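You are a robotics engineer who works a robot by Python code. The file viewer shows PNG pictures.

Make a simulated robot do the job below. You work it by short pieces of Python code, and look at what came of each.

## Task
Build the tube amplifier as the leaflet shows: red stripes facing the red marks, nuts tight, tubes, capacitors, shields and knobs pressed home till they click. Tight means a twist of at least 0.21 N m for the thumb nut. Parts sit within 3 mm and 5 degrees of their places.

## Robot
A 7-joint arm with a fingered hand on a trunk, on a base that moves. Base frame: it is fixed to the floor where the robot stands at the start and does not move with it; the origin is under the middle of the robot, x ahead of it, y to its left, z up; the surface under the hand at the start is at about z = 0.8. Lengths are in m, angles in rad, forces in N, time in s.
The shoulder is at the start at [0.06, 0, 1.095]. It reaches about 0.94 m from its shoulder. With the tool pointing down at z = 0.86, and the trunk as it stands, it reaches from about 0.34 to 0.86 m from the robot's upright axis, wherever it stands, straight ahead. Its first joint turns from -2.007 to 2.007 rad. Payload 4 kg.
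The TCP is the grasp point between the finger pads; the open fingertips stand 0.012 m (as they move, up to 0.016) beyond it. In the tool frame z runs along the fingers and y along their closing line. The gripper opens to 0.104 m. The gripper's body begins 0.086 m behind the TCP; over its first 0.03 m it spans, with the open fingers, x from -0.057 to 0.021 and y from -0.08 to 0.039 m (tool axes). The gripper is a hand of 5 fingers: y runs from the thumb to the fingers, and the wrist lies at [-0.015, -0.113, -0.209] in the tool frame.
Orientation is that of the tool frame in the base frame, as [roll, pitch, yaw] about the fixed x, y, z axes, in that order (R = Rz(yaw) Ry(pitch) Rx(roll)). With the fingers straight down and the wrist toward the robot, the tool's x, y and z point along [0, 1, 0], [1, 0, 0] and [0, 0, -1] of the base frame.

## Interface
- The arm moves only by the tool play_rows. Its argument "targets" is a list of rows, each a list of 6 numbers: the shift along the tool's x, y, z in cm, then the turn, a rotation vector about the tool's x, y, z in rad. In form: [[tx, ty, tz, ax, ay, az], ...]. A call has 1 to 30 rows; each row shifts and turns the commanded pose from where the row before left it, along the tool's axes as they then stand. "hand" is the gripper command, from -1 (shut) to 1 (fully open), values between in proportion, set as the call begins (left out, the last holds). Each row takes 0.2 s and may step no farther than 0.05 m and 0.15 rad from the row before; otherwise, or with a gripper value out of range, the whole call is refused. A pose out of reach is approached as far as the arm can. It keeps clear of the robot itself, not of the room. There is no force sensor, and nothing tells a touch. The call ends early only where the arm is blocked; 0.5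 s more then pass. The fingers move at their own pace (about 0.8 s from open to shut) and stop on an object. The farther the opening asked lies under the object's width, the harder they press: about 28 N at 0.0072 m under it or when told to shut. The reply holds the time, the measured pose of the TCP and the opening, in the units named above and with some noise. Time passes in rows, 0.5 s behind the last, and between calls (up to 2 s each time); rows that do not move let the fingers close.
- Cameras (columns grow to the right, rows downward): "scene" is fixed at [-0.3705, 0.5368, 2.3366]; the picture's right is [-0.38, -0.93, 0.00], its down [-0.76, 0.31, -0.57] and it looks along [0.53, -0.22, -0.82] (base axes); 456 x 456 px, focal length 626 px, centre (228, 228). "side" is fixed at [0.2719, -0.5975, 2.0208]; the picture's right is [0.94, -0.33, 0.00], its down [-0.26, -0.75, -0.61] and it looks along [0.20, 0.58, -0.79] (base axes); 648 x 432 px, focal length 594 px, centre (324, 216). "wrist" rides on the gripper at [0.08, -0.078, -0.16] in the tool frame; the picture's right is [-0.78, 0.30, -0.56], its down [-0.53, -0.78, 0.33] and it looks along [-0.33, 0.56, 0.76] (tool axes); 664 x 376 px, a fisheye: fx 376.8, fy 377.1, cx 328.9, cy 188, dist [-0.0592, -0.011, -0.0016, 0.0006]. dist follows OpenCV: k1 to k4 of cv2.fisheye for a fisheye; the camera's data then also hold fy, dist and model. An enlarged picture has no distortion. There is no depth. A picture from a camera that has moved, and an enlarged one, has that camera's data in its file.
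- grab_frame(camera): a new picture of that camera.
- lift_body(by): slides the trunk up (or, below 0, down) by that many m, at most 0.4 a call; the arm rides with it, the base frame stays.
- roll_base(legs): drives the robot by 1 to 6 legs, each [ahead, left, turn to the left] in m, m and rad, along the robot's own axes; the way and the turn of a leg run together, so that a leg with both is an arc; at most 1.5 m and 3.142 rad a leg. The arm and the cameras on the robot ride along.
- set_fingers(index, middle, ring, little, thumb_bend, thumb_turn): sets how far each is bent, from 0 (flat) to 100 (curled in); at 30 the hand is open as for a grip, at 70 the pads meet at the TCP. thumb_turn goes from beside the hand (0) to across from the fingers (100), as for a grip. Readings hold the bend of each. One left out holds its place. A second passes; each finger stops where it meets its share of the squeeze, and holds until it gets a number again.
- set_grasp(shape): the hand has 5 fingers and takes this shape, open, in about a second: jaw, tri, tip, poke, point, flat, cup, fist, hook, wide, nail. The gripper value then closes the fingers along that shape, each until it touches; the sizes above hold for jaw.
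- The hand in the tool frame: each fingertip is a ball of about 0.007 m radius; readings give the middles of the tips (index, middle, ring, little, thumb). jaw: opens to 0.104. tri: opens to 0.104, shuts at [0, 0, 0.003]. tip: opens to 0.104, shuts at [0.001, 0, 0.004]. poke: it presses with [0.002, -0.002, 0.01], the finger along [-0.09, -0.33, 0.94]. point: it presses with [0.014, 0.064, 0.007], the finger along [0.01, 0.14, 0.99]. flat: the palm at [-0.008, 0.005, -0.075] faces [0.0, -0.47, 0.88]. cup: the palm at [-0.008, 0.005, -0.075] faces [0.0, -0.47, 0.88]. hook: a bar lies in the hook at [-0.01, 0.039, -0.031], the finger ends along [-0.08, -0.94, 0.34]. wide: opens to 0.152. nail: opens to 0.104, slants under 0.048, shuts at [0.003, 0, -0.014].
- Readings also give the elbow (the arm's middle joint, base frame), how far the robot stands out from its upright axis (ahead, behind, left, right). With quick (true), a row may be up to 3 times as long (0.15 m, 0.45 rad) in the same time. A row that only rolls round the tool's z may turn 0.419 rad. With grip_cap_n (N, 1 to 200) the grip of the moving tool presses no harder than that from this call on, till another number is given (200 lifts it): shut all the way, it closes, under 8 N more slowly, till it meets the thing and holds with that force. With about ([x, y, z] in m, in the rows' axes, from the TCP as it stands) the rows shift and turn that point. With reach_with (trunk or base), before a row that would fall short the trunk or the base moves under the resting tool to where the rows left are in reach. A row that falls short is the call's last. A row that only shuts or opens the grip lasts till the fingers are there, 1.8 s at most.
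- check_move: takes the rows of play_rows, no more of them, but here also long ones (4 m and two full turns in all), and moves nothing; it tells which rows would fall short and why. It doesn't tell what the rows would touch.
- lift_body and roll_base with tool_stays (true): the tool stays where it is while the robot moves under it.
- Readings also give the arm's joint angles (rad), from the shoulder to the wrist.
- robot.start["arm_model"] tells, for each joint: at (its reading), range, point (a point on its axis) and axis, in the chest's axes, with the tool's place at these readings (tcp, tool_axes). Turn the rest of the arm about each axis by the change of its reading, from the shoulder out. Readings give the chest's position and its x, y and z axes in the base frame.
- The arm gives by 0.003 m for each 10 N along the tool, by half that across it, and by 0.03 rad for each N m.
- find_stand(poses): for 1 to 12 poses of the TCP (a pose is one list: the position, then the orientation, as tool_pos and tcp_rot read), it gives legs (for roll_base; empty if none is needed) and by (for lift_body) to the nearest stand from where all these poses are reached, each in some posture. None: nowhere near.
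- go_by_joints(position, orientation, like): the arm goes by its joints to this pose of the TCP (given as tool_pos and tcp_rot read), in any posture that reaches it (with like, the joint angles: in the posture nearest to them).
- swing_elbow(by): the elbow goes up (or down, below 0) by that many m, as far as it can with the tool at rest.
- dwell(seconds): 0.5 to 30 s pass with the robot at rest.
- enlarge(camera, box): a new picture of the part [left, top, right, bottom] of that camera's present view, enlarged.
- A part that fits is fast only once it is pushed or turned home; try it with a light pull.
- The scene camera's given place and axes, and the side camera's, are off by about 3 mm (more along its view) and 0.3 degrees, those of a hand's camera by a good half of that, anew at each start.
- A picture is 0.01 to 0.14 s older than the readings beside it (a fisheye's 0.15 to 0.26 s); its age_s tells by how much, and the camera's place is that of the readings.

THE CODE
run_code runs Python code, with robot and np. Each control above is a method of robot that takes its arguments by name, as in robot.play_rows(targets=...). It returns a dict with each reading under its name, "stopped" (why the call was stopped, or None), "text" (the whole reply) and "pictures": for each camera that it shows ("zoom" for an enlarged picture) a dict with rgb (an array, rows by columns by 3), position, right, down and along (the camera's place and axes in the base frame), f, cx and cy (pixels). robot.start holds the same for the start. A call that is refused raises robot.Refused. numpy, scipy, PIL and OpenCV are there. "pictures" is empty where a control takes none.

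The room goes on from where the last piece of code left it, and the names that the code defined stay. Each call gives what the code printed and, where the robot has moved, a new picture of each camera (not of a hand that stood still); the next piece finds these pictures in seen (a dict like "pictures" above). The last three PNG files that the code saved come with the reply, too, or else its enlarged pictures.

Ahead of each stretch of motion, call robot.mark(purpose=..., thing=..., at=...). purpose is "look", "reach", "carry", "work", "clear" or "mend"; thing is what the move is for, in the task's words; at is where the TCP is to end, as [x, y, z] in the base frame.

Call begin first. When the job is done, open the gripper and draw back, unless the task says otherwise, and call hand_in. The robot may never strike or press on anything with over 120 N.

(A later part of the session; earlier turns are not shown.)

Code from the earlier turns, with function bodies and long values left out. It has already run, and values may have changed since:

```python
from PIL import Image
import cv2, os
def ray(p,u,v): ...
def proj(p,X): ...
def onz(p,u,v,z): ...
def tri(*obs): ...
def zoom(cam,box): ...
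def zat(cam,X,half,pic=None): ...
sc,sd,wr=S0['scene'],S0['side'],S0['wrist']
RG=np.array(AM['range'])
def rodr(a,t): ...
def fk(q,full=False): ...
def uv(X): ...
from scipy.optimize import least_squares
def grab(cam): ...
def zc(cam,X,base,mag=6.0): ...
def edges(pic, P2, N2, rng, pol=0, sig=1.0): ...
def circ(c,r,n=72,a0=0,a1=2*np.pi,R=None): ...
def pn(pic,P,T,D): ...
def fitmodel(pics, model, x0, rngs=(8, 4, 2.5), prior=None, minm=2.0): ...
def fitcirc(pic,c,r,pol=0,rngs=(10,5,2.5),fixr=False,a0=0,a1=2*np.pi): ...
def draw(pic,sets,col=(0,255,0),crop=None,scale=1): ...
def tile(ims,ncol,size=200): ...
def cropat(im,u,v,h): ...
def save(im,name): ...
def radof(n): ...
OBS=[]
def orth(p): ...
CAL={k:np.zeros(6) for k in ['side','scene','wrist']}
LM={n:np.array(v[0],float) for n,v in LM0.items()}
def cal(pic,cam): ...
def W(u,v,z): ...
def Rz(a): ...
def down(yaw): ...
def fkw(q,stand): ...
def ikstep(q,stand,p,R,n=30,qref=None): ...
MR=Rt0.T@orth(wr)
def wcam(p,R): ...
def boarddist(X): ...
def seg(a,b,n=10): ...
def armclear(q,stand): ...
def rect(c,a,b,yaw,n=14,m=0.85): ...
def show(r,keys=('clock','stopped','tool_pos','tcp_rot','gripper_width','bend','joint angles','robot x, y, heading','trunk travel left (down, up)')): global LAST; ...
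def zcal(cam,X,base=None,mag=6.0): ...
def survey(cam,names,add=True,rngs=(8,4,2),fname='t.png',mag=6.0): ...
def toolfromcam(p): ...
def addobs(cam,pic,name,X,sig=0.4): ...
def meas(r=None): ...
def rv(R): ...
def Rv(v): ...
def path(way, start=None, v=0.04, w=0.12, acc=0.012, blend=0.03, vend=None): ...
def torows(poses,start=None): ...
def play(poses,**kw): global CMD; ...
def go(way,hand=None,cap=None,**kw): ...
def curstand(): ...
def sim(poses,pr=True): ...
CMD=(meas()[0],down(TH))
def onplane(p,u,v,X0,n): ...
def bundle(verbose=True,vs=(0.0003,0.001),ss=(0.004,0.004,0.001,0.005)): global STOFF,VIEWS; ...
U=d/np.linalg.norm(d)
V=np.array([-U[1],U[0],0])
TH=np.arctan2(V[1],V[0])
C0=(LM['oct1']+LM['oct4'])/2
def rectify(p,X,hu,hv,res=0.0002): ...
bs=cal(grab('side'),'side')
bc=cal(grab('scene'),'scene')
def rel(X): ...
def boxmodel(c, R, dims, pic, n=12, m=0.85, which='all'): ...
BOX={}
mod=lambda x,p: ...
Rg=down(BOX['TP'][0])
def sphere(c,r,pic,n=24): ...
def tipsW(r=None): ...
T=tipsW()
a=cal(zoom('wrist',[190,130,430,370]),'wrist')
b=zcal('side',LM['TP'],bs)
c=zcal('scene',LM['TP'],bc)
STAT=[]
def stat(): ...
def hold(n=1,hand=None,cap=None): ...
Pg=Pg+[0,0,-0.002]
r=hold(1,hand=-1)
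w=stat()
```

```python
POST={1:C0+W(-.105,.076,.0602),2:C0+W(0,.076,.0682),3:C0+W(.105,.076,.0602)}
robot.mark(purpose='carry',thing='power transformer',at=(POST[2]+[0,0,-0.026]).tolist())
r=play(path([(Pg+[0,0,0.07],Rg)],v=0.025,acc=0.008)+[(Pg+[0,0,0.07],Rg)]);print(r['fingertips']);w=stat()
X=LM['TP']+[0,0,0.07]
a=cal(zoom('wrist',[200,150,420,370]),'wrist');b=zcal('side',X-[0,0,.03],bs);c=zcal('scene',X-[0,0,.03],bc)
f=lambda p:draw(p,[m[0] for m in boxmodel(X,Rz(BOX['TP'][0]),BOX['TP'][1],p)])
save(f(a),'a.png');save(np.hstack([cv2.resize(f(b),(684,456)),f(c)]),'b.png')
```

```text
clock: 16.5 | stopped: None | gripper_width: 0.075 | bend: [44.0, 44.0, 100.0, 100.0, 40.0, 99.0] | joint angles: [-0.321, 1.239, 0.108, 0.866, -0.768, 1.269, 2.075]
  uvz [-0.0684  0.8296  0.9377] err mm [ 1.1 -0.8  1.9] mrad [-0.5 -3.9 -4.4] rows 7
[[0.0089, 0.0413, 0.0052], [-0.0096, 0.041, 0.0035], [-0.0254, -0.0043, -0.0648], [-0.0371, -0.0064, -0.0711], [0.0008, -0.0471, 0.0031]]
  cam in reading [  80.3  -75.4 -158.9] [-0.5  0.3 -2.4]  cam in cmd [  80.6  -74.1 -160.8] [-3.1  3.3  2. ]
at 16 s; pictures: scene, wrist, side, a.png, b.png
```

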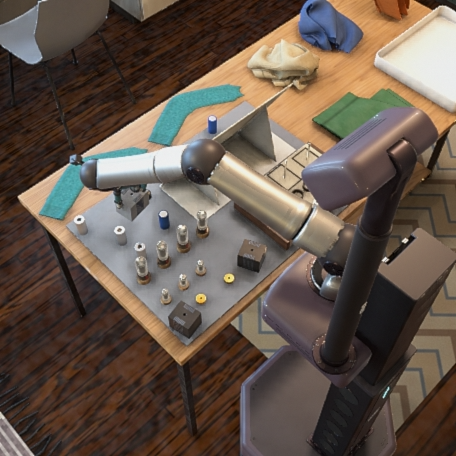

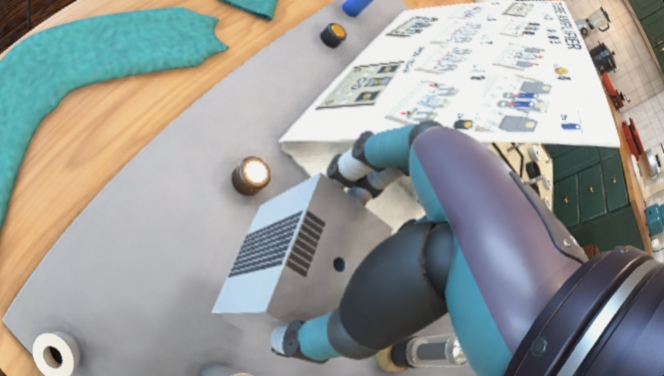

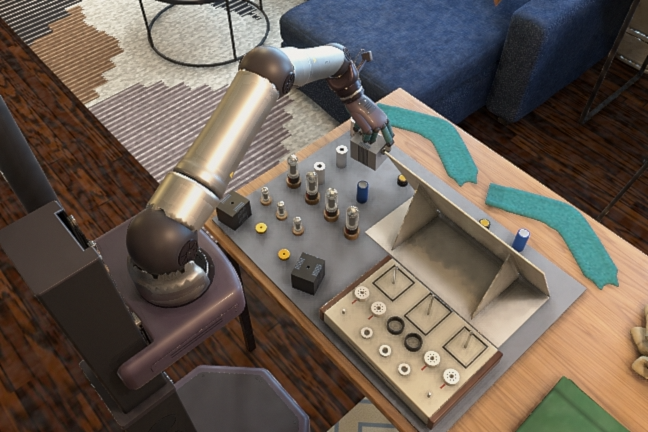

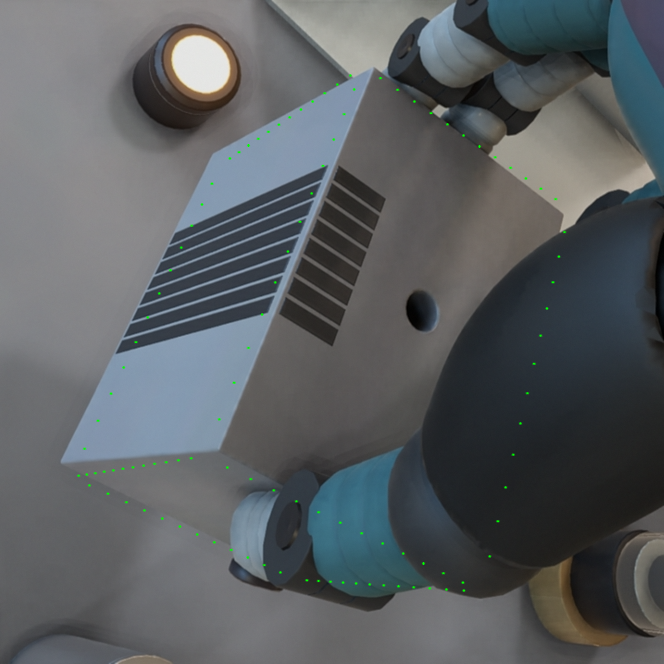

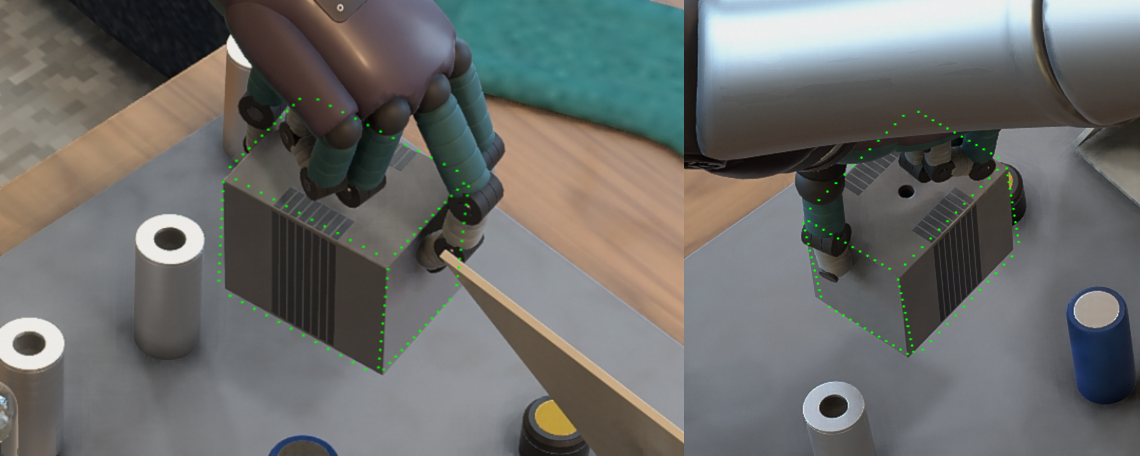

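```python
def pose6(x,c0,R0): return c0+x[:3],Rv(x[3:6])@R0
dm=np.array([.0798,.0575,.0676]);R0=Rz(BOX['TP'][0])
def corner(c,R,dm,s): return c+R@(np.array([s[0]*dm[0]/2,s[1]*dm[1]/2,-s[2]*dm[2]]))
cor=[(a,(1,1,0),(374,68)),(a,(-1,1,0),(220,450)),(a,(-1,1,1),(61,461)),(a,(1,1,1),(212,154)),(a,(1,-1,0),(563,216)),(a,(0,0,0),(422,311)),(b,(1,-1,0),(386*648/684,268*648/684)),(b,(1,-1,1),(383*648/684,375*648/684)),(b,(-1,-1,0),(224*648/684,180*648/684)),(c,(0,0,0),(906-684,191))]
s=least_squares(lambda x:np.concatenate([proj(p,corner(*pose6(x,X,R0),dm,sg))-px for p,sg,px in cor]),np.zeros(6),x_scale=1e-3);print(s.x*1000,s.fun.round(1))
def fitbox(pics,c0,R0,dm,rngs=(5,3,2),name='t.png',n=16):
    keep={id(p):[e[4] for e in boxmodel(c0,R0,dm,p)] for p in pics}
    def mod(x,p):
        c,R=pose6(x,c0,R0);return [e[:4] for e in boxmodel(c,R,dm,p,n) if e[4] in keep[id(p)]]+([(*circ(c,.0037,24,R=R),-1)] if p['cam']=='wrist' else [])
    x,e=fitmodel(pics,mod,np.zeros(6),rngs,minm=3);c,R=pose6(x,c0,R0);ims=[]
    for p in pics:
        u,v=proj(p,c-[0,0,.03]);h=int(0.07*p['f']/np.linalg.norm(c-p['position']));ims.append(cropat(draw(p,[m[0] for m in mod(x,p)]),u,v,h))
    save(tile(ims,len(ims),480),name);return c,R,e
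cT,RT,e=fitbox([a,b,c],*pose6(s.x,X,R0),dm);print(uv(cT),np.degrees(rv(RT@R0.T)),e)
p_,R_=meas();print('in tool',R_.T@(cT-p_),np.degrees(rv(R_.T@RT@R0.T@Rg)))
```

```text
[ -0.7472  -1.7218  -1.1996  47.462  -62.1406  -9.2052] [ 1.4 -2.8 -2.6  0.8 -3.4  3.2  1.  -0.6  2.4 -1.6  0.9  0.2  1.3  2.5 -0.4  2.2 -0.6  1.2  2.6 -0.2]
[-0.0692  0.8246  0.9469] [ 2.9919 -3.8717 -0.7915] 0.39823775081834223
in tool [-0.0048 -0.0016 -0.0092] [0.547  4.7041 0.5462]
at 16 s; pictures: t.png
```

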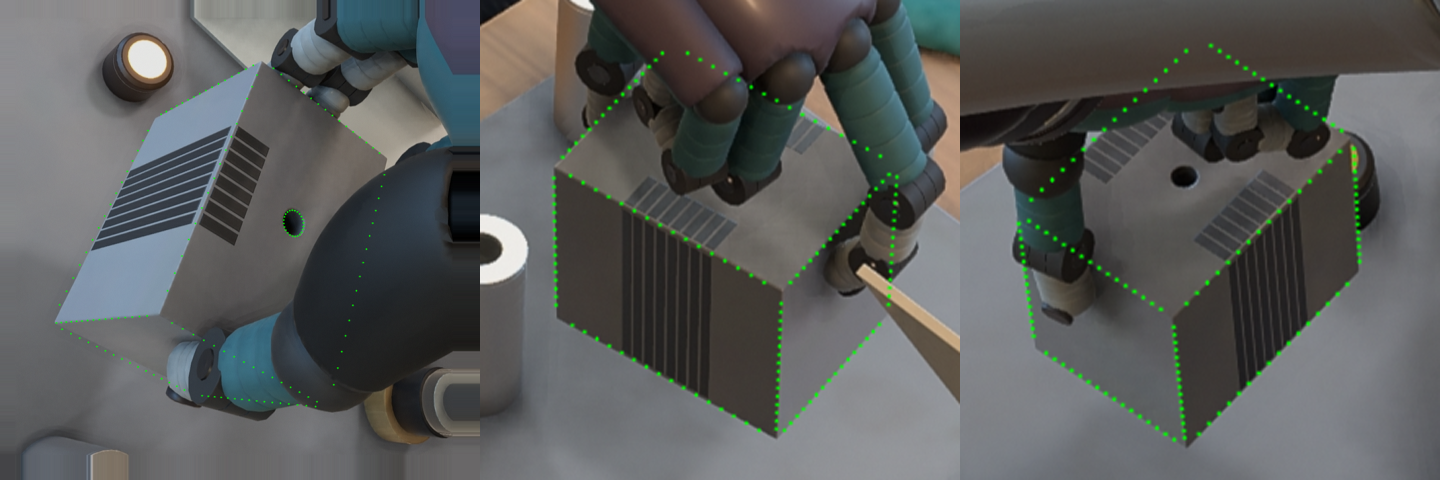

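```python
def incam(w,c,R):
    Rc=orth({k:w[k] for k in('right','down','along')});return Rc.T@(c-w['position']),Rc.T@R
def fromcam(w,cR):
    Rc=orth({k:w[k] for k in('right','down','along')});return w['position']+Rc@cR[0],Rc@cR[1]
c1_,R1_,e=fitbox([a],cT,RT,dm,rngs=(3,2));H1=incam(a,c1_,R1_)
r=robot.dwell(seconds=0.5);show(r,('clock','gripper_width','fingertips'));w=stat()
a=cal(zoom('wrist',[200,150,420,370]),'wrist')
c2_,R2_,e=fitbox([a],*fromcam(a,H1),dm,rngs=(8,4,2));H2=incam(a,c2_,R2_)
print(e,MR@(H2[0]-H1[0])*1000,np.degrees(MR@rv(H2[1]@H1[1].T)))
```

```text
clock: 17.0 | gripper_width: 0.075 | fingertips: [[0.0089, 0.0413, 0.0052], [-0.0096, 0.041, 0.0035], [-0.0254, -0.0043, -0.0648], [-0.0371, -0.0064, -0.0711], [0.0008, -0.0471, 0.0031]]
  cam in reading [  80.2  -75.4 -159. ] [-0.5  0.4 -2.7]  cam in cmd [  80.6  -74.4 -160.7] [-3.1  3.4  1.7]
0.2223207052591774 [-0.131   0.1739  0.3214] [-0.0646  0.0102 -0.1128]
at 17 s; pictures: scene, wrist, side, t.png
```

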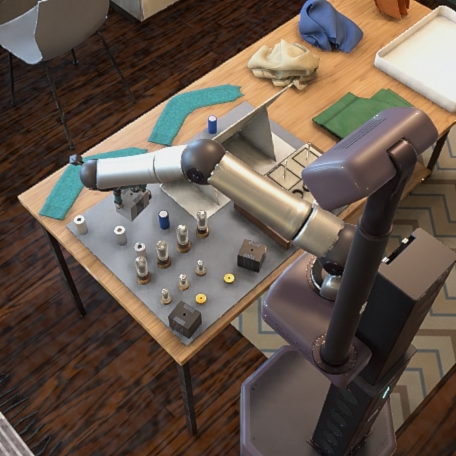

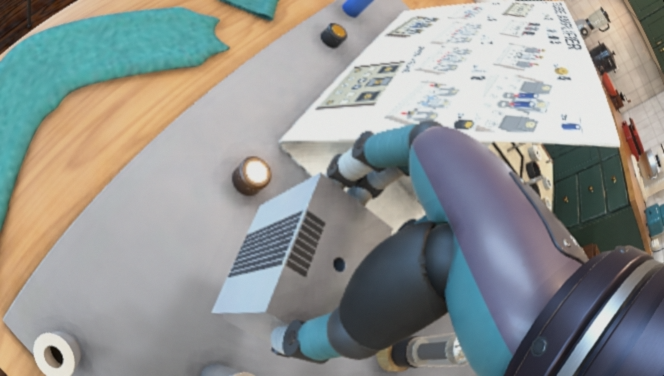

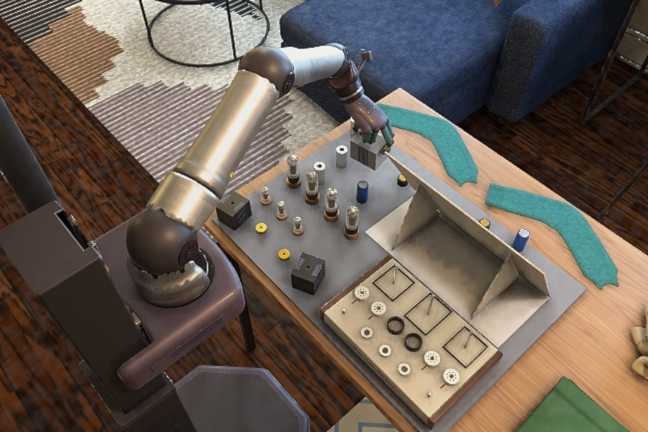

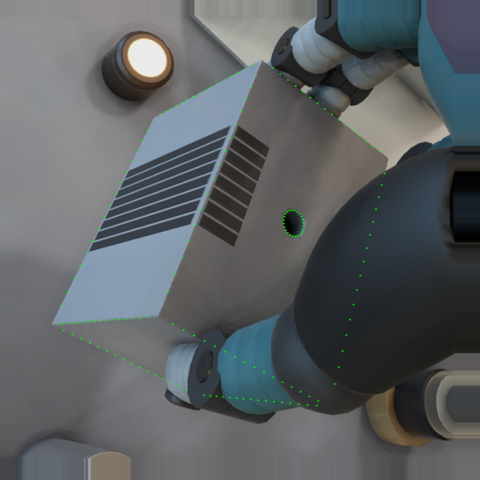

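```python
A0=np.array(Image.open('a.png').convert('RGB'));g0=A0[...,0].astype(np.float32);g1=a['rgb'][...,0].astype(np.float32)
for (u,v) in [(330,220),(170,300),(422,311),(280,520),(430,50)]:
    t=g0[v-40:v+40,u-40:u+40];M=np.array([[1,0,u-40],[0,1,v-40]],np.float32)
    try: _,M=cv2.findTransformECC(t,g1,M,cv2.MOTION_TRANSLATION);print((u,v),M[:,2]-[u-40,v-40])
    except Exception as ex: print('fail')
print('mm/px',0.19/a['f']*1000)
# held pose in commanded tool frame
hc,hR=CMD[1].T@(cT-CMD[0]),CMD[1].T@RT
def toolfor(c,R,hc,hR): Rt=R@hR.T;return c-Rt@hc,Rt
RB=Rz(TH)
top=lambda gap:POST[2]+[0,0,dm[2]+gap]
Ph,Rh=toolfor(top(0.008),RB,hc,hR);print(uv(Ph),np.degrees(rv(Rh@down(TH).T)))
way=[(W(-0.06,0.80,1.025),down(TH-np.radians(68))),(W(-0.01,0.63,1.035),down(TH-np.radians(22))),(W(0.2,0.605,1.035),Rh),(Ph+[0,0,0.012],Rh),(Ph,Rh)]
ps=path(way,v=0.035,acc=0.007,blend=0.08);o=sim(ps);print(len(ps),o[:,1]);print(np.array([uv(p) for p,R in ps]));print(robot.check_move(targets=torows(ps))['text'])
```

```text
(330, 220) [0.0492 0.0285]
(170, 300) [-0.0886 -0.0564]
(422, 311) [-0.0344  0.0237]
(280, 520) [-0.0151  0.0373]
(430, 50) [0.0479 0.0038]
mm/px 0.1931679544530297
[0.3361 0.6112 1.0061] [-4.3764 -2.1884  0.7915]
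sim max err 0.1 min board clear 0.017 q end [ 1.24  0.7   0.64  1.94 -2.86 -0.09  2.  ] limit margin [0.71 0.66 1.91 0.41 0.   0.7  0.59]
24 [0.0517 0.0503 0.045  0.0391 0.032  0.0238 0.0214 0.0168 0.021  0.0321 0.0418 0.0488 0.0404 0.0365 0.0405 0.0449 0.048  0.0493 0.0488 0.0467 0.0451 0.0438
 0.0426 0.0427]
[[-0.069   0.8271  0.9413]
 [-0.0677  0.8232  0.9535]
 [-0.0657  0.8171  0.9723]
 [-0.0627  0.8081  0.9962]
 [-0.0579  0.7925  1.0166]
 [-0.0514  0.7709  1.0265]
 [-0.044   0.7456  1.0282]
 [-0.0365  0.7201  1.0297]
 [-0.029   0.6947  1.0312]
 [-0.0199  0.6705  1.0326]
 [-0.005   0.6508  1.0337]
 [ 0.016   0.6358  1.0345]
 [ 0.0429  0.6255  1.0349]
 [ 0.0757  0.6198  1.035 ]
 [ 0.1105  0.6157  1.035 ]
 [ 0.1453  0.6116  1.0349]
 [ 0.1801  0.6088  1.0339]
 [ 0.2149  0.6074  1.0319]
 [ 0.2497  0.6075  1.0287]
 [ 0.283   0.6088  1.0247]
 [ 0.3097  0.61    1.0214]
 [ 0.3294  0.6109  1.0189]
 [ 0.3361  0.6112  1.0119]
 [ 0.3361  0.6112  1.0061]]
every row is in reach
fingertips at the last pose, as now bent (base frame): [[0.728, -0.06, 1.001], [0.735, -0.076, 1.003], [0.695, -0.104, 1.072], [0.7, -0.115, 1.079], [0.65, -0.101, 1.002]]
at 17 s; pictures: scene, wrist, side
```

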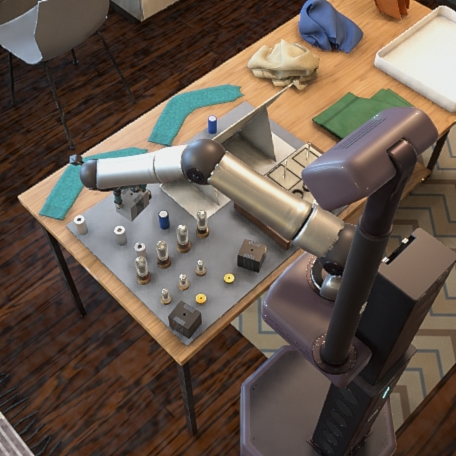

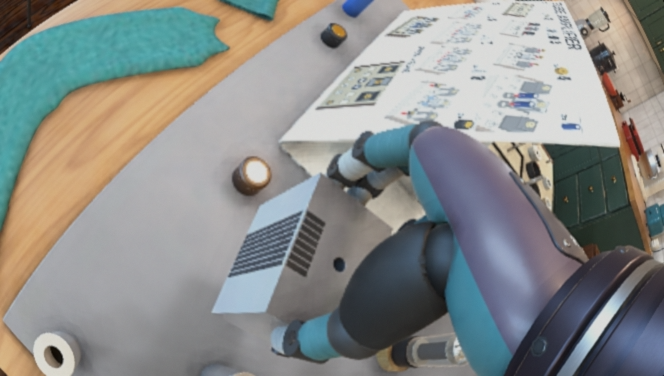

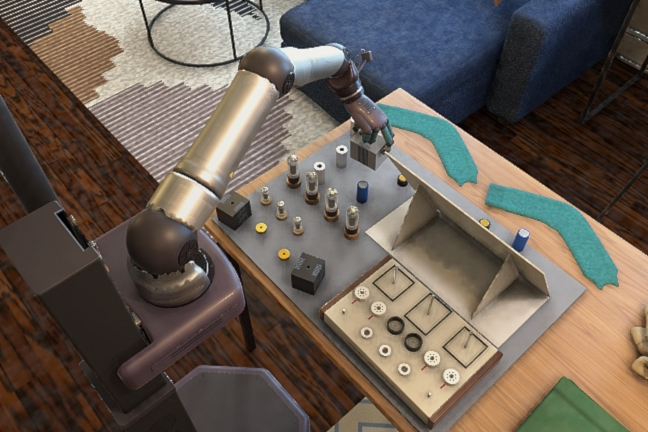

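```python
def D(deg): return down(TH+np.radians(deg))
def simseq(ways,dz,stand=None):
    q=np.array(LAST['joint angles']);s0=curstand();cur=CMD
    s_=s0
    for t in np.linspace(0,1,8):
        tgt=stand or s0;s_=tuple((1-t)*np.array(s0)+t*np.array([*tgt[:3],dz]));q,e=ikstep(q,s_,*cur,15)
    for nm,way in ways:
        ps=path(way,start=cur,v=0.035,acc=0.007,blend=0.06);Q=[];E=[];C=[]
        for p,R in ps: q,e=ikstep(q,s_,p,R,12);Q.append(q);E.append(e);C.append(armclear(q,s_))
        Q=np.array(Q);cur=ps[-1]
        print('  %-8s err %.1f clr %.3f min|J6| %.2f maxdq %.2f margin %.2f'%(nm,max(E)*1000,min(C),np.abs(Q[:,5]).min(),np.abs(np.diff(Q,axis=0)).max(),np.minimum(Q-RG[:,0],RG[:,1]-Q).min()),q.round(2))
way=[(W(-0.075,0.79,1.025),D(-68)),(W(-0.03,0.61,1.035),D(-22)),(W(0.2,0.60,1.035),Rh),(Ph+[0,0,0.012],Rh),(Ph,Rh)]
def pp(a,ya,b,yb,zt): return [(W(a[0],a[1],zt),D(ya)),(W(b[0],b[1],zt),D(yb)),(W(*b),D(yb))]
seq=[('TP',way+[(Ph-[0,0,.09],Rh)])]
pts=[('toT2',(.078,.49,.858),24.7,0.99),('T2',(.445,.611,.908),0,1.02),('toT1',(-.19,.474,.858),12,0.99),('T1',(.235,.611,.908),0,1.02),('tonut2',(-.0125,.49,.82),0,0.98),('nut2',(.445,.611,.94),60,0.98),('turn',(.445,.611,.93),-70,0.935),('totube',(-.17,.64,.89),0,1.02),('tube',(.21,.535,.95),0,1.03),('toshield',(-.205,.911,.855),10,1.03),('shield',(.285,.477,.905),0,1.03)]
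prev=((.34,.611,.916),0)
for nm,b,yb,zt in pts: seq.append((nm,pp(prev[0],prev[1],b,yb,zt)));prev=(b,yb)
for dz in (0.117,0.0,-0.08,-0.14):
    print(dz);simseq(seq,dz)
```

```text
0.117
  TP       err 0.1 clr 0.032 min|J6| 0.01 maxdq 0.35 margin 0.00 [ 1.25  0.97  0.64  1.91 -2.86  0.1   1.84]
  toT2     err 1.5 clr 0.044 min|J6| 0.02 maxdq 0.18 margin 0.00 [ 1.33  1.43  0.82  2.41 -2.86  0.63  1.32]
  T2       err 0.0 clr 0.043 min|J6| 0.03 maxdq 0.18 margin 0.01 [ 1.23  1.04  0.44  1.56 -2.51 -0.3   1.5 ]
  toT1     err 0.1 clr 0.043 min|J6| 0.01 maxdq 0.15 margin 0.12 [-0.04  1.37  0.89  2.21 -2.42  1.29  2.34]
  T1       err 0.1 clr 0.043 min|J6| 0.33 maxdq 0.15 margin 0.17 [ 1.39  1.23  1.    2.06 -2.28  0.47  1.17]
  tonut2   err 5.5 clr 0.043 min|J6| 0.38 maxdq 0.13 margin 0.00 [ 0.66  1.59  0.73  2.37 -2.86  1.34  2.15]
  nut2     err 0.1 clr 0.030 min|J6| 0.05 maxdq 0.25 margin 0.00 [ 1.08  1.17  0.32  1.05 -2.82 -1.22  1.03]
  turn     err 0.0 clr 0.026 min|J6| 0.03 maxdq 0.11 margin 0.04 [ 1.06  0.96  0.55  1.73 -1.82  0.67  2.  ]
  totube   err 0.1 clr 0.023 min|J6| 0.66 maxdq 0.09 margin 0.47 [ 0.04  1.15  0.8   1.88 -2.13  0.94  2.12]
  tube     err 0.1 clr 0.063 min|J6| 0.11 maxdq 0.14 margin 0.26 [ 1.46  0.91  0.93  2.34 -2.59  0.36  1.65]
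  toshield err 0.1 clr 0.003 min|J6| 0.09 maxdq 0.18 margin 0.29 [-0.18  1.55  0.66  0.63 -1.25  0.56  0.77]
  shield   err 0.1 clr 0.006 min|J6| 0.02 maxdq 0.22 margin 0.13 [ 1.74  1.07  0.84  2.27 -2.73  0.22  1.41]
0.0
  TP       err 0.1 clr 0.032 min|J6| 0.30 maxdq 0.48 margin 0.33 [ 0.88  0.53  0.18  1.94  1.14  0.31 -1.83]
  toT2     err 0.2 clr 0.044 min|J6| 0.33 maxdq 0.36 margin 0.00 [ 0.48  0.44  0.15  2.54  2.25  0.49 -3.  ]
  T2       err 0.0 clr 0.043 min|J6| 0.38 maxdq 0.38 margin 0.04 [ 0.99  0.73  0.1   1.6   0.87  0.58 -1.62]
  toT1     err 126.3 clr 0.043 min|J6| 0.02 maxdq 0.26 margin 0.00 [ 1.63 -0.31  2.48  2.35  0.59 -0.19  0.21]
  T1       err 111.8 clr 0.043 min|J6| 0.10 maxdq 0.55 margin 0.00 [ 1.26  0.63  0.85  2.1   1.9  -0.1  -2.56]
  tonut2   err 191.9 clr 0.043 min|J6| 0.13 maxdq 0.99 margin 0.00 [ 1.95 -0.31  2.39  2.63 -0.23 -0.63  0.83]
  nut2     err 179.3 clr 0.030 min|J6| 0.02 maxdq 0.66 margin 0.00 [ 0.56  1.08 -0.78  1.05  1.18  1.7  -2.35]
  turn     err 0.1 clr 0.026 min|J6| 0.54 maxdq 0.20 margin 0.32 [-0.17  1.07 -1.25  1.74  1.29  0.58 -0.31]
  totube   err 0.1 clr 0.023 min|J6| 0.41 maxdq 0.11 margin 0.36 [-1.45  1.01 -1.14  1.93  1.46  0.41 -0.5 ]
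  tube     err 0.1 clr 0.063 min|J6| 0.13 maxdq 0.13 margin 0.00 [-1.59 -0.31 -2.11  2.33  0.7   0.13 -1.28]
  toshield err 986.4 clr 0.012 min|J6| 0.16 maxdq 0.48 margin 0.00 [-1.95 -0.31 -1.84  2.19 -1.48  2.01  2.35]
  shield   err 985.5 clr 0.005 min|J6| 0.19 maxdq 0.30 margin 0.00 [-1.44 -0.31 -2.3   2.32  1.03  0.21 -1.97]
-0.08
  TP       err 0.1 clr 0.032 min|J6| 0.57 maxdq 0.30 margin 0.20 [ 0.41  0.38 -0.38  1.89  1.05  0.59 -1.59]
  toT2     err 0.0 clr 0.044 min|J6| 0.44 maxdq 0.24 margin 0.03 [-0.06  0.06 -0.4   2.53  1.46  0.46 -2.1 ]
  T2       err 10.2 clr 0.043 min|J6| 0.44 maxdq 0.25 margin 0.00 [ 0.53  0.65 -0.55  1.56  1.15  0.93 -1.62]
  toT1     err 32.8 clr 0.043 min|J6| 0.14 maxdq 0.48 margin 0.00 [ 1.3  -0.31  2.13  2.31 -0.63  0.14  1.35]
  T1       err 20.2 clr 0.043 min|J6| 0.17 maxdq 0.18 margin 0.00 [ 1.63  1.21  1.7   2.06 -1.52  0.94  0.56]
  tonut2   err 0.1 clr 0.043 min|J6| 0.61 maxdq 0.27 margin 0.06 [ 0.78  0.55  1.25  2.59 -2.05  0.75  2.17]
  nut2     err 0.1 clr 0.030 min|J6| 0.50 maxdq 0.39 margin 0.06 [ 1.39  1.5   1.9   0.98 -1.04  1.76 -1.29]
  turn     err 0.0 clr 0.026 min|J6| 1.06 maxdq 0.17 margin 0.24 [ 1.53  1.08  1.49  1.69 -1.73  1.33  1.45]
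  totube   err 0.1 clr 0.023 min|J6| 1.19 maxdq 0.11 margin 0.40 [ 0.35  0.95  1.37  1.9  -1.7   1.19  1.65]
  tube     err 0.1 clr 0.063 min|J6| 1.19 maxdq 0.14 margin 0.21 [ 1.74  1.42  2.05  2.24 -1.5   1.29  0.59]
  toshield err 0.1 clr 0.003 min|J6| 1.03 maxdq 0.18 margin 0.21 [-0.01  1.42  1.38  0.75 -1.72  1.03  0.69]
  shield   err 3.2 clr 0.006 min|J6| 1.04 maxdq 0.18 margin 0.00 [ 1.95  1.78  2.07  2.27 -1.59  1.46  0.26]
-0.14
  TP       err 0.1 clr 0.032 min|J6| 0.70 maxdq 0.24 margin 0.16 [ 0.29  0.29 -0.51  1.82  0.87  0.7  -1.37]
  toT2     err 25.7 clr 0.044 min|J6| 0.49 maxdq 0.11 margin 0.00 [-0.06 -0.17 -0.37  2.46  0.84  0.49 -1.43]
  T2       err 36.3 clr 0.043 min|J6| 0.50 maxdq 0.11 margin 0.00 [ 0.58  0.55 -0.48  1.49  0.97  0.97 -1.46]
  toT1     err 37.6 clr 0.043 min|J6| 0.57 maxdq 0.20 margin 0.00 [ 0.1   0.13  1.08  2.25 -1.1   0.6   1.61]
  T1       err 19.3 clr 0.043 min|J6| 0.56 maxdq 0.24 margin 0.00 [ 0.06  0.16 -0.52  1.99  0.79  0.58 -1.13]
  tonut2   err 52.8 clr 0.043 min|J6| 0.12 maxdq 0.25 margin 0.00 [ 0.64 -0.14  0.98  2.55 -1.05  0.12  1.38]
  nut2     err 60.5 clr 0.030 min|J6| 0.14 maxdq 0.31 margin 0.00 [ 0.57  0.95 -0.87  0.88  1.19  1.93 -2.16]
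  turn     err 0.0 clr 0.026 min|J6| 0.90 maxdq 0.15 margin 0.09 [-0.24  1.02 -1.6   1.61  1.13  0.93 -0.19]
  totube   err 0.1 clr 0.023 min|J6| 0.95 maxdq 0.11 margin 0.36 [-1.6   1.19 -1.73  1.84  1.36  0.99 -0.34]
  tube     err 0.1 clr 0.063 min|J6| 0.89 maxdq 0.09 margin 0.30 [-1.34  0.32 -2.13  2.14  0.96  0.89 -1.27]
  toshield err 0.1 clr 0.003 min|J6| 0.91 maxdq 0.22 margin 0.27 [-0.71  1.28 -1.24  0.7   1.21  0.95 -0.13]
  shield   err 0.1 clr 0.006 min|J6| 0.78 maxdq 0.22 margin 0.17 [-1.34  0.06 -2.31  2.19  0.85  0.78 -1.52]
at 17 s; pictures: none, as the robot has not moved
```

```python
p_b,R_b=meas()
r=robot.lift_body(by=-0.21,tool_stays=True);show(r);p_a,R_a=meas();print((p_a-p_b)*1000,rv(R_a@R_b.T)*1000);stat()
# re-sync my commanded pose with the readings
CMD=(p_a,R_a);hc,hR=R_b.T@(cT-p_b),R_b.T@RT
Ph,Rh=toolfor(top(0.010),RB,hc,hR)
way=[(W(-0.078,0.79,1.025),D(-68)),(W(-0.035,0.605,1.035),D(-22)),(W(0.2,0.60,1.035),Rh),(Ph+[0,0,0.012],Rh),(Ph,Rh)]
ps=path(way,v=0.035,acc=0.007,blend=0.08);ps.append(ps[-1]);o=sim(ps);c=robot.check_move(targets=torows(ps));print(len(ps),c['text'])
if 'every row' in c['text'] and np.linalg.norm(p_a-p_b)<0.01: r=play(ps);w=stat()
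```

```text
clock: 20.8 | stopped: None | tool_pos: [0.7446, 0.3741, 0.9381] | tcp_rot: [3.141, -0.005, 0.574] | gripper_width: 0.075 | bend: [44.0, 44.0, 100.0, 100.0, 40.0, 99.0] | joint angles: [-0.311, 0.963, 0.147, 0.764, -0.738, 1.573, 1.848] | robot x, y, heading: [0.1579, -0.0149, 0.387] | trunk travel left (down, up): [-0.582, 0.408]
[ 1.2 -0.5  0.6] [ 2.7654 -0.5935  0.008 ]
  cam in reading [  81.6  -77.9 -160. ] [-1.7 -1.7 -3.7]  cam in cmd [  82.4  -75.5 -162.7] [-2.3  3.3  0.7]
sim max err 0.1 min board clear 0.036 q end [ 0.27  0.23 -0.53  1.74  0.74  0.78 -1.22] limit margin [1.6  0.18 2.03 0.64 2.09 0.39 1.16]
26 every row is in reach
fingertips at the last pose, as now bent (base frame): [[0.728, -0.057, 1.003], [0.735, -0.074, 1.005], [0.696, -0.102, 1.074], [0.701, -0.112, 1.081], [0.65, -0.099, 1.004]]
clock: 26.4 | stopped: None | gripper_width: 0.0736 | bend: [44.0, 44.0, 100.0, 100.0, 41.0, 99.0] | joint angles: [0.311, 0.272, -0.541, 1.716, 0.805, 0.815, -1.286]
  uvz [0.3351 0.6126 1.0097] err mm [ 0.2  0.4 -0. ] mrad [ 0.7 -1.2 -1. ] rows 26
  cam in reading [  79.6  -76.3 -159.2] [-1.4 -1.7 -1.9]  cam in cmd [  80.   -76.1 -159.1] [-2.7 -1.5 -0.7]
at 26 s; pictures: scene, wrist, side
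```

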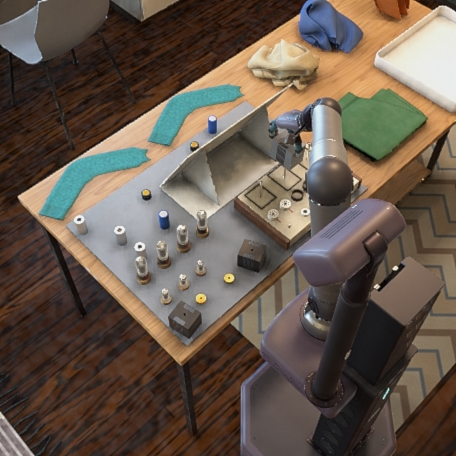

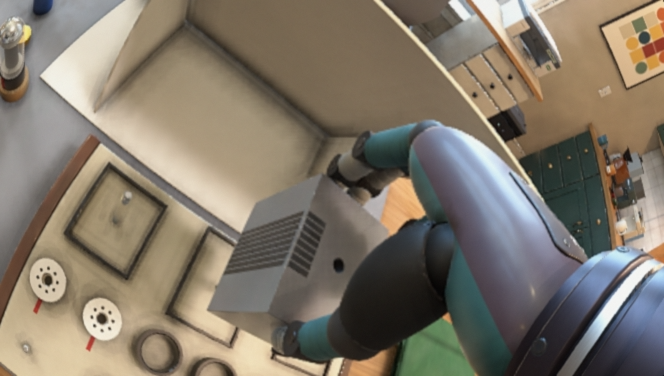

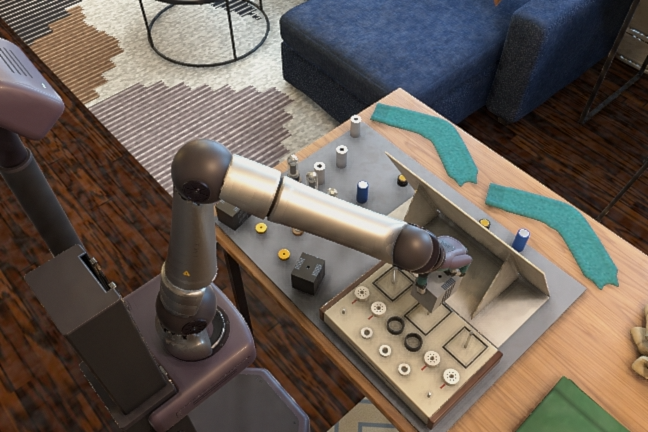

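```python
o=survey('wrist',['oct1','oct2'],rngs=(20,8,3,2),fname='a.png')
o2=survey('scene',['oct1','oct2','nov1'],rngs=(6,3,2),fname='b.png')
bundle(1,vs=(0.0007,0.0015))
def wfix(pic):
    # calibrated wrist picture incl. the per-view correction from the bundle
    raw=pic.get('raw',pic);d=CAL['wrist']+VIEWS.get(tuple(raw['position']),0);R=orth(raw);R2=R@Rv(d[3:])
    q=dict(pic);q['raw']={k:raw[k] for k in ('position','right','down','along')};q['position']=np.array(raw['position'])+R@d[:3];q['right'],q['down'],q['along']=R2.T;q['cam']='wrist';return q
def chassis():
    global U,V,TH,C0,POST,RB,bs,bc
    d=LM['oct4']-LM['oct1'];d[2]=0;U=d/np.linalg.norm(d);V=np.array([-U[1],U[0],0]);TH=np.arctan2(V[1],V[0]);C0=(LM['oct1']+LM['oct4'])/2;RB=Rz(TH)
    POST={1:C0+W(-.105,.076,.060),2:C0+W(0,.076,.068),3:C0+W(.105,.076,.060)};bs=cal(sd,'side');bc=cal(sc,'scene')
chassis();print(uv(C0),np.degrees(TH))
a=wfix(zoom('wrist',[200,150,420,370]));cT,RT=fromcam(a,H2)
b=zcal('side',cT-[0,0,.04],bs);c=zcal('scene',cT-[0,0,.04],bc)
cT,RT,e=fitbox([a,b,c],cT,RT,dm,rngs=(8,4,2))
def boxrep(k): print('top rel post',((uv(cT)-uv(POST[k]))*1000).round(2),'bottom',((uv(cT-RT[:,2]*dm[2])-uv(POST[k]))*1000).round(2),'rot deg (V,-U,z)',np.degrees(rv(RB.T@RT)).round(2),e)
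boxrep(2)
```

```text
wrist oct1 [-0.42 -0.75] 15.97 0.11 True
wrist oct2 [-0.48 -0.64] 15.96 0.09 True
scene oct1 [0.01 0.01] 16.02 0.06 True
scene oct2 [-0.   -0.04] 16.02 0.05 True
scene nov1 [-0.05 -0.06] 12.27 0.06 True
side [-1.13  1.48  0.27 -0.26  2.26  5.36] +- [1.62 1.84 2.19 1.13 1.11 1.17]
scene [-0.08 -0.26 -0.45 -0.76  0.93 -2.55] +- [1.95 1.87 2.89 0.89 1.07 1.36]
wrist [-0.85 -1.07 -1.97  0.1  -0.05 -0.87] +- [1.36 1.21 1.25 1.32 1.24 1.45]
rms 0.25 worst [('scene', 'shield2', array([-0.8,  0.3])), ('wrist', 'shield2', array([0.8, 0.6])), ('wrist', 'T1', array([0. , 0.6]))]
views [[-0.03 -0.01  0.07  0.49 -0.08  0.38]
 [-0.32  0.42  0.04 -0.71 -1.25 -0.57]
 [ 0.04 -0.25 -0.11  0.04  1.19 -0.21]
 [ 0.21 -0.28 -0.11  0.2   0.11  0.19]] stands [[-1.28 -0.04  0.14  0.33]]
[0.3399 0.5344 0.8731] 22.015368277019114
top rel post [ 2.19  1.1  75.32] bottom [-2.    0.87  7.85] rot deg (V,-U,z) [3.56 0.18 0.34] 0.36779056777022195
at 26 s; pictures: a.png, b.png, t.png
```

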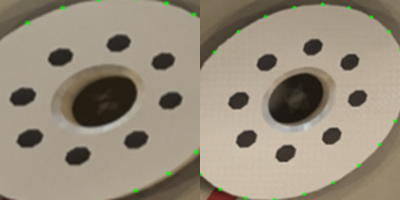

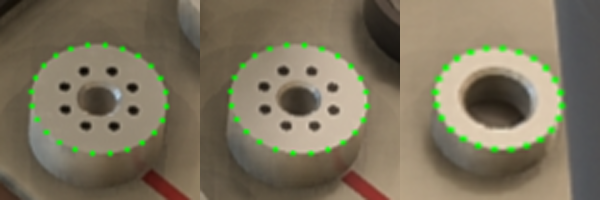

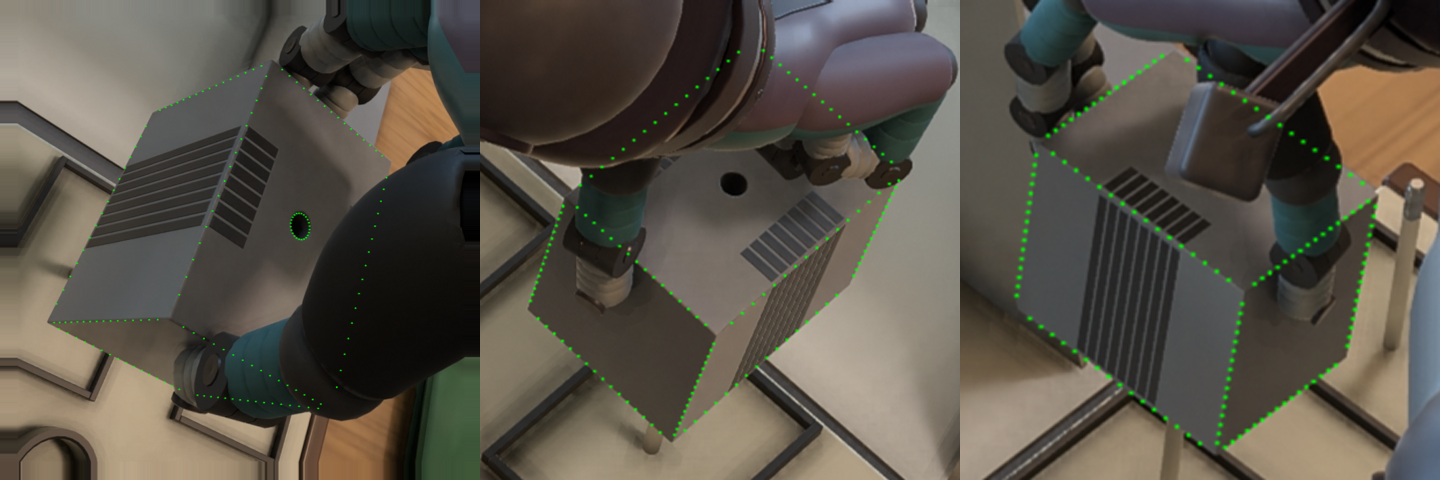

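```python
p0,R0_=CMD;R1=Rz(-np.radians(0.3))@R0_
p1=p0+W(0.002,-0.0009,-0.003)
ps=path([(p1,R1,0.003),(p1+[0,0,-0.010],R1,0.004),(p1+W(-0.0034,0,-0.022),R1,0.005),(p1+W(-0.0034,0,-0.034),R1,0.006)],acc=0.004,blend=0.002);ps.append(ps[-1])
r=play(ps);w=stat()
def wpic(): return cal(zoom('wrist',[200,150,420,370]),'wrist')
c0_=cT+W(-0.0022,-0.001,-0.037);b=zcal('side',c0_-[0,0,.04],bs);c=zcal('scene',c0_-[0,0,.04],bc)
cT,RT,e=fitbox([b,c],c0_,RB,dm,rngs=(10,5,2));boxrep(2)
```

```text
clock: 29.0 | stopped: None | gripper_width: 0.0736 | bend: [44.0, 44.0, 100.0, 100.0, 41.0, 99.0] | joint angles: [0.346, 0.311, -0.501, 1.784, 0.894, 0.742, -1.395]
  uvz [0.335  0.6119 0.97  ] err mm [ 0.9 -0.7 -2.7] mrad [-0.3 -1.6  4.2] rows 10
  cam in reading [  79.9  -79.  -161.1] [-1.4 -0.9 -0.7]  cam in cmd [  79.   -79.1 -158.1] [-3.2 -1.7 -4.8]
top rel post [ 1.26 -0.73 38.47] bottom [ -0.99  -0.88 -29.1 ] rot deg (V,-U,z) [1.9  0.12 0.43] 0.20995528175396247
at 29 s; pictures: scene, wrist, side, t.png
```

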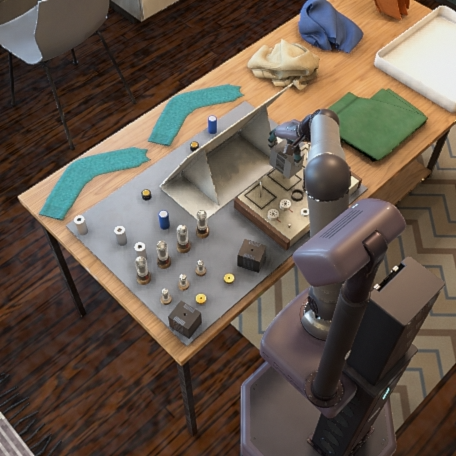

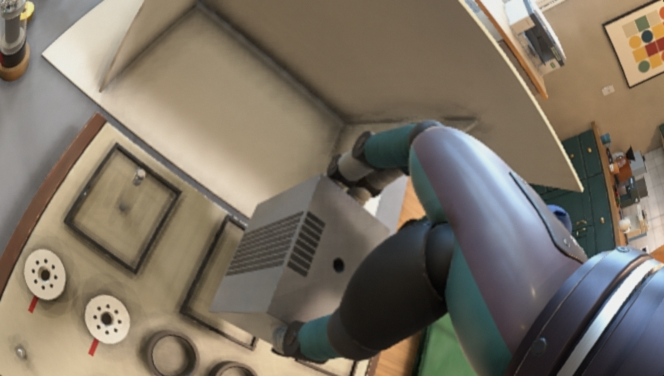

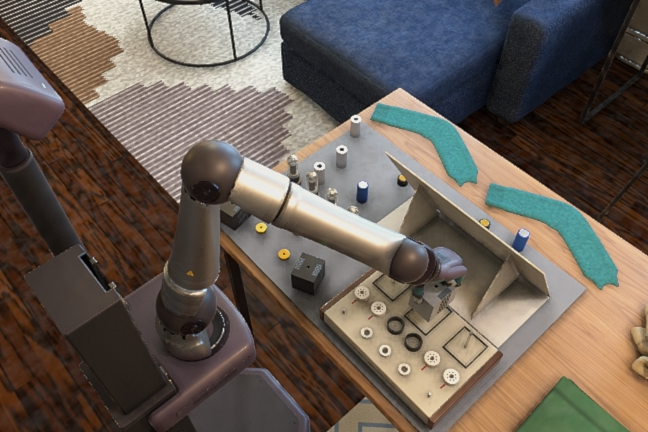

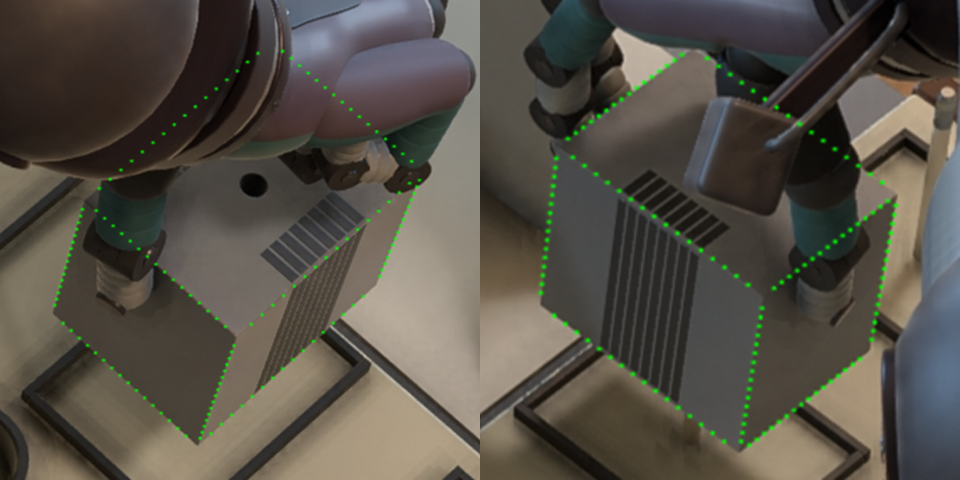

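```python
p0,R0_=CMD;R1=Rz(-np.radians(0.35))@R0_
p1=p0+W(-0.0006,0.0007,0)
ps=path([(p1+[0,0,-0.015],R1,0.01),(p1+[0,0,-0.044],R1,0.01),(p1+[0,0,-0.0535],R1,0.004)],acc=0.005,blend=0.002);ps.append(ps[-1])
r=play(ps);w=stat()
c0_=POST[2]+[0,0,-0.0144];b=zcal('side',c0_-[0,0,.04],bs);c=zcal('scene',c0_-[0,0,.04],bc)
cT,RT,e=fitbox([b,c],c0_,RB,dm,rngs=(6,3,2));boxrep(2)
```

```text
clock: 31.0 | stopped: None | gripper_width: 0.0733 | bend: [44.0, 44.0, 100.0, 100.0, 41.0, 99.0] | joint angles: [0.401, 0.386, -0.429, 1.847, 1.038, 0.644, -1.552]
  uvz [0.3343 0.6129 0.9227] err mm [ 1.1 -0.5  3.5] mrad [-3.2 -5.  -0.5] rows 9
  cam in reading [  79.9  -77.2 -159.9] [-2.2  1.9 -3.1]  cam in cmd [  79.6  -76.9 -162.6] [-5.6 -3.  -2.4]
top rel post [  1.08   0.5  -10.87] bottom [ -0.93  -0.11 -78.44] rot deg (V,-U,z) [1.7  0.51 0.31] 0.2708279484769301
at 31 s; pictures: scene, wrist, side, t.png
```

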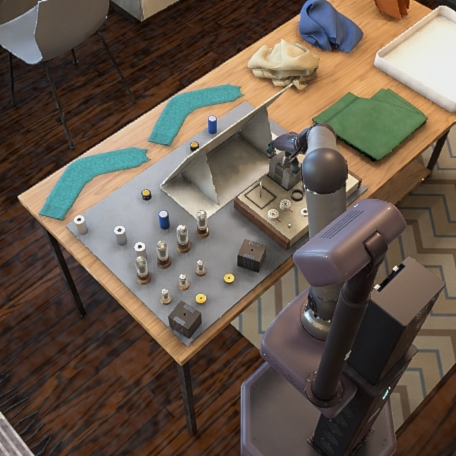

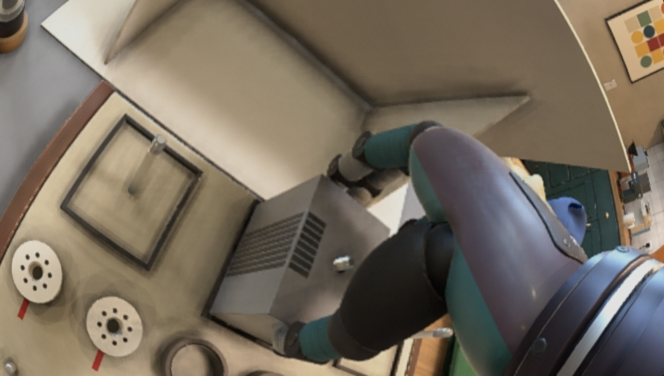

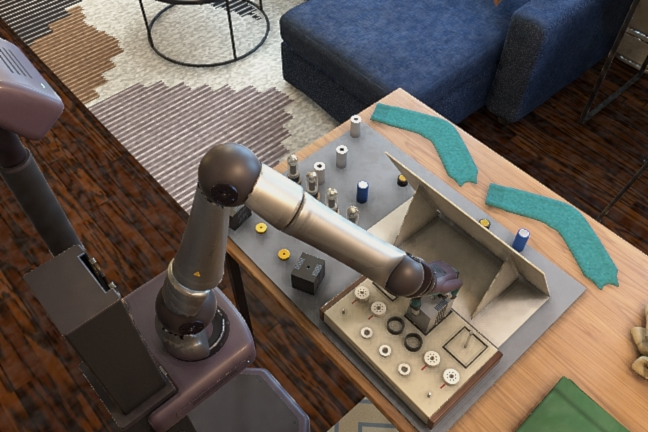

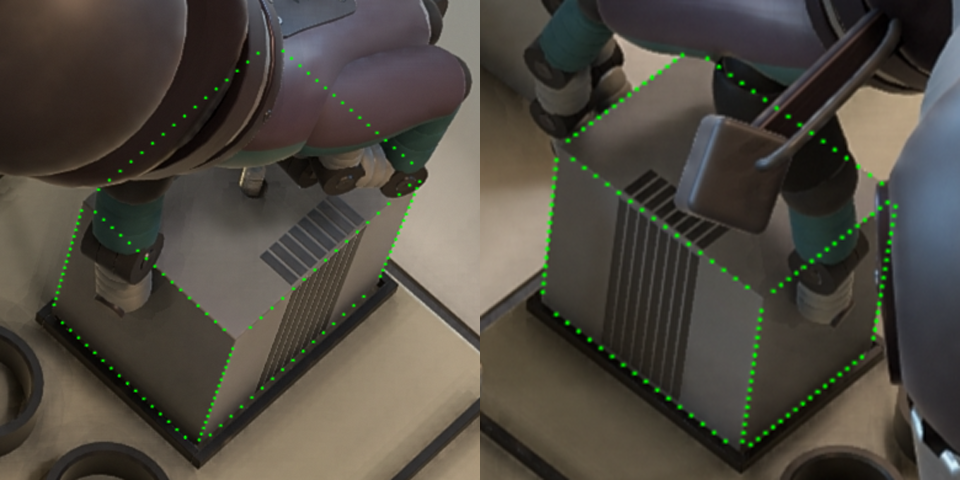

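```python
robot.mark(purpose='mend',thing='power transformer',at=CMD[0].tolist())
def about(pose,pt_tool,Rw,shift=np.zeros(3)):
    p,R=pose;X=p+R@np.array(pt_tool);R2=Rw@R;return X+shift-R2@np.array(pt_tool),R2
tgt=about(CMD,[0,-.003,.004],rodr(V,-np.radians(4)),W(-0.0003,0,0.0052))
ps=path([(CMD[0]+[0,0,0.004],CMD[1],0.004),(*tgt,0.008)],acc=0.005,blend=0.002);ps.append(ps[-1]);r=play(ps)
c0_=POST[2]+[0,0,-0.010];b=zcal('side',c0_-[0,0,.04],bs);c=zcal('scene',c0_-[0,0,.04],bc)
cT,RT,e=fitbox([b,c],c0_,RB,dm,rngs=(4,3,2));boxrep(2)
```

```text
clock: 32.3 | stopped: None | gripper_width: 0.0741 | bend: [44.0, 44.0, 100.0, 100.0, 41.0, 99.0] | joint angles: [0.374, 0.358, -0.426, 1.878, 1.026, 0.572, -1.567]
  uvz [0.3329 0.6136 0.9224] err mm [ 1.4  0.6 -2. ] mrad [ 8.6 -0.   3.7] rows 6
top rel post [ -0.66   0.44 -10.19] bottom [ -0.96  -0.4  -77.78] rot deg (V,-U,z) [0.26 0.72 0.25] 0.34489429963021345
at 32 s; pictures: scene, wrist, side, t.png
```

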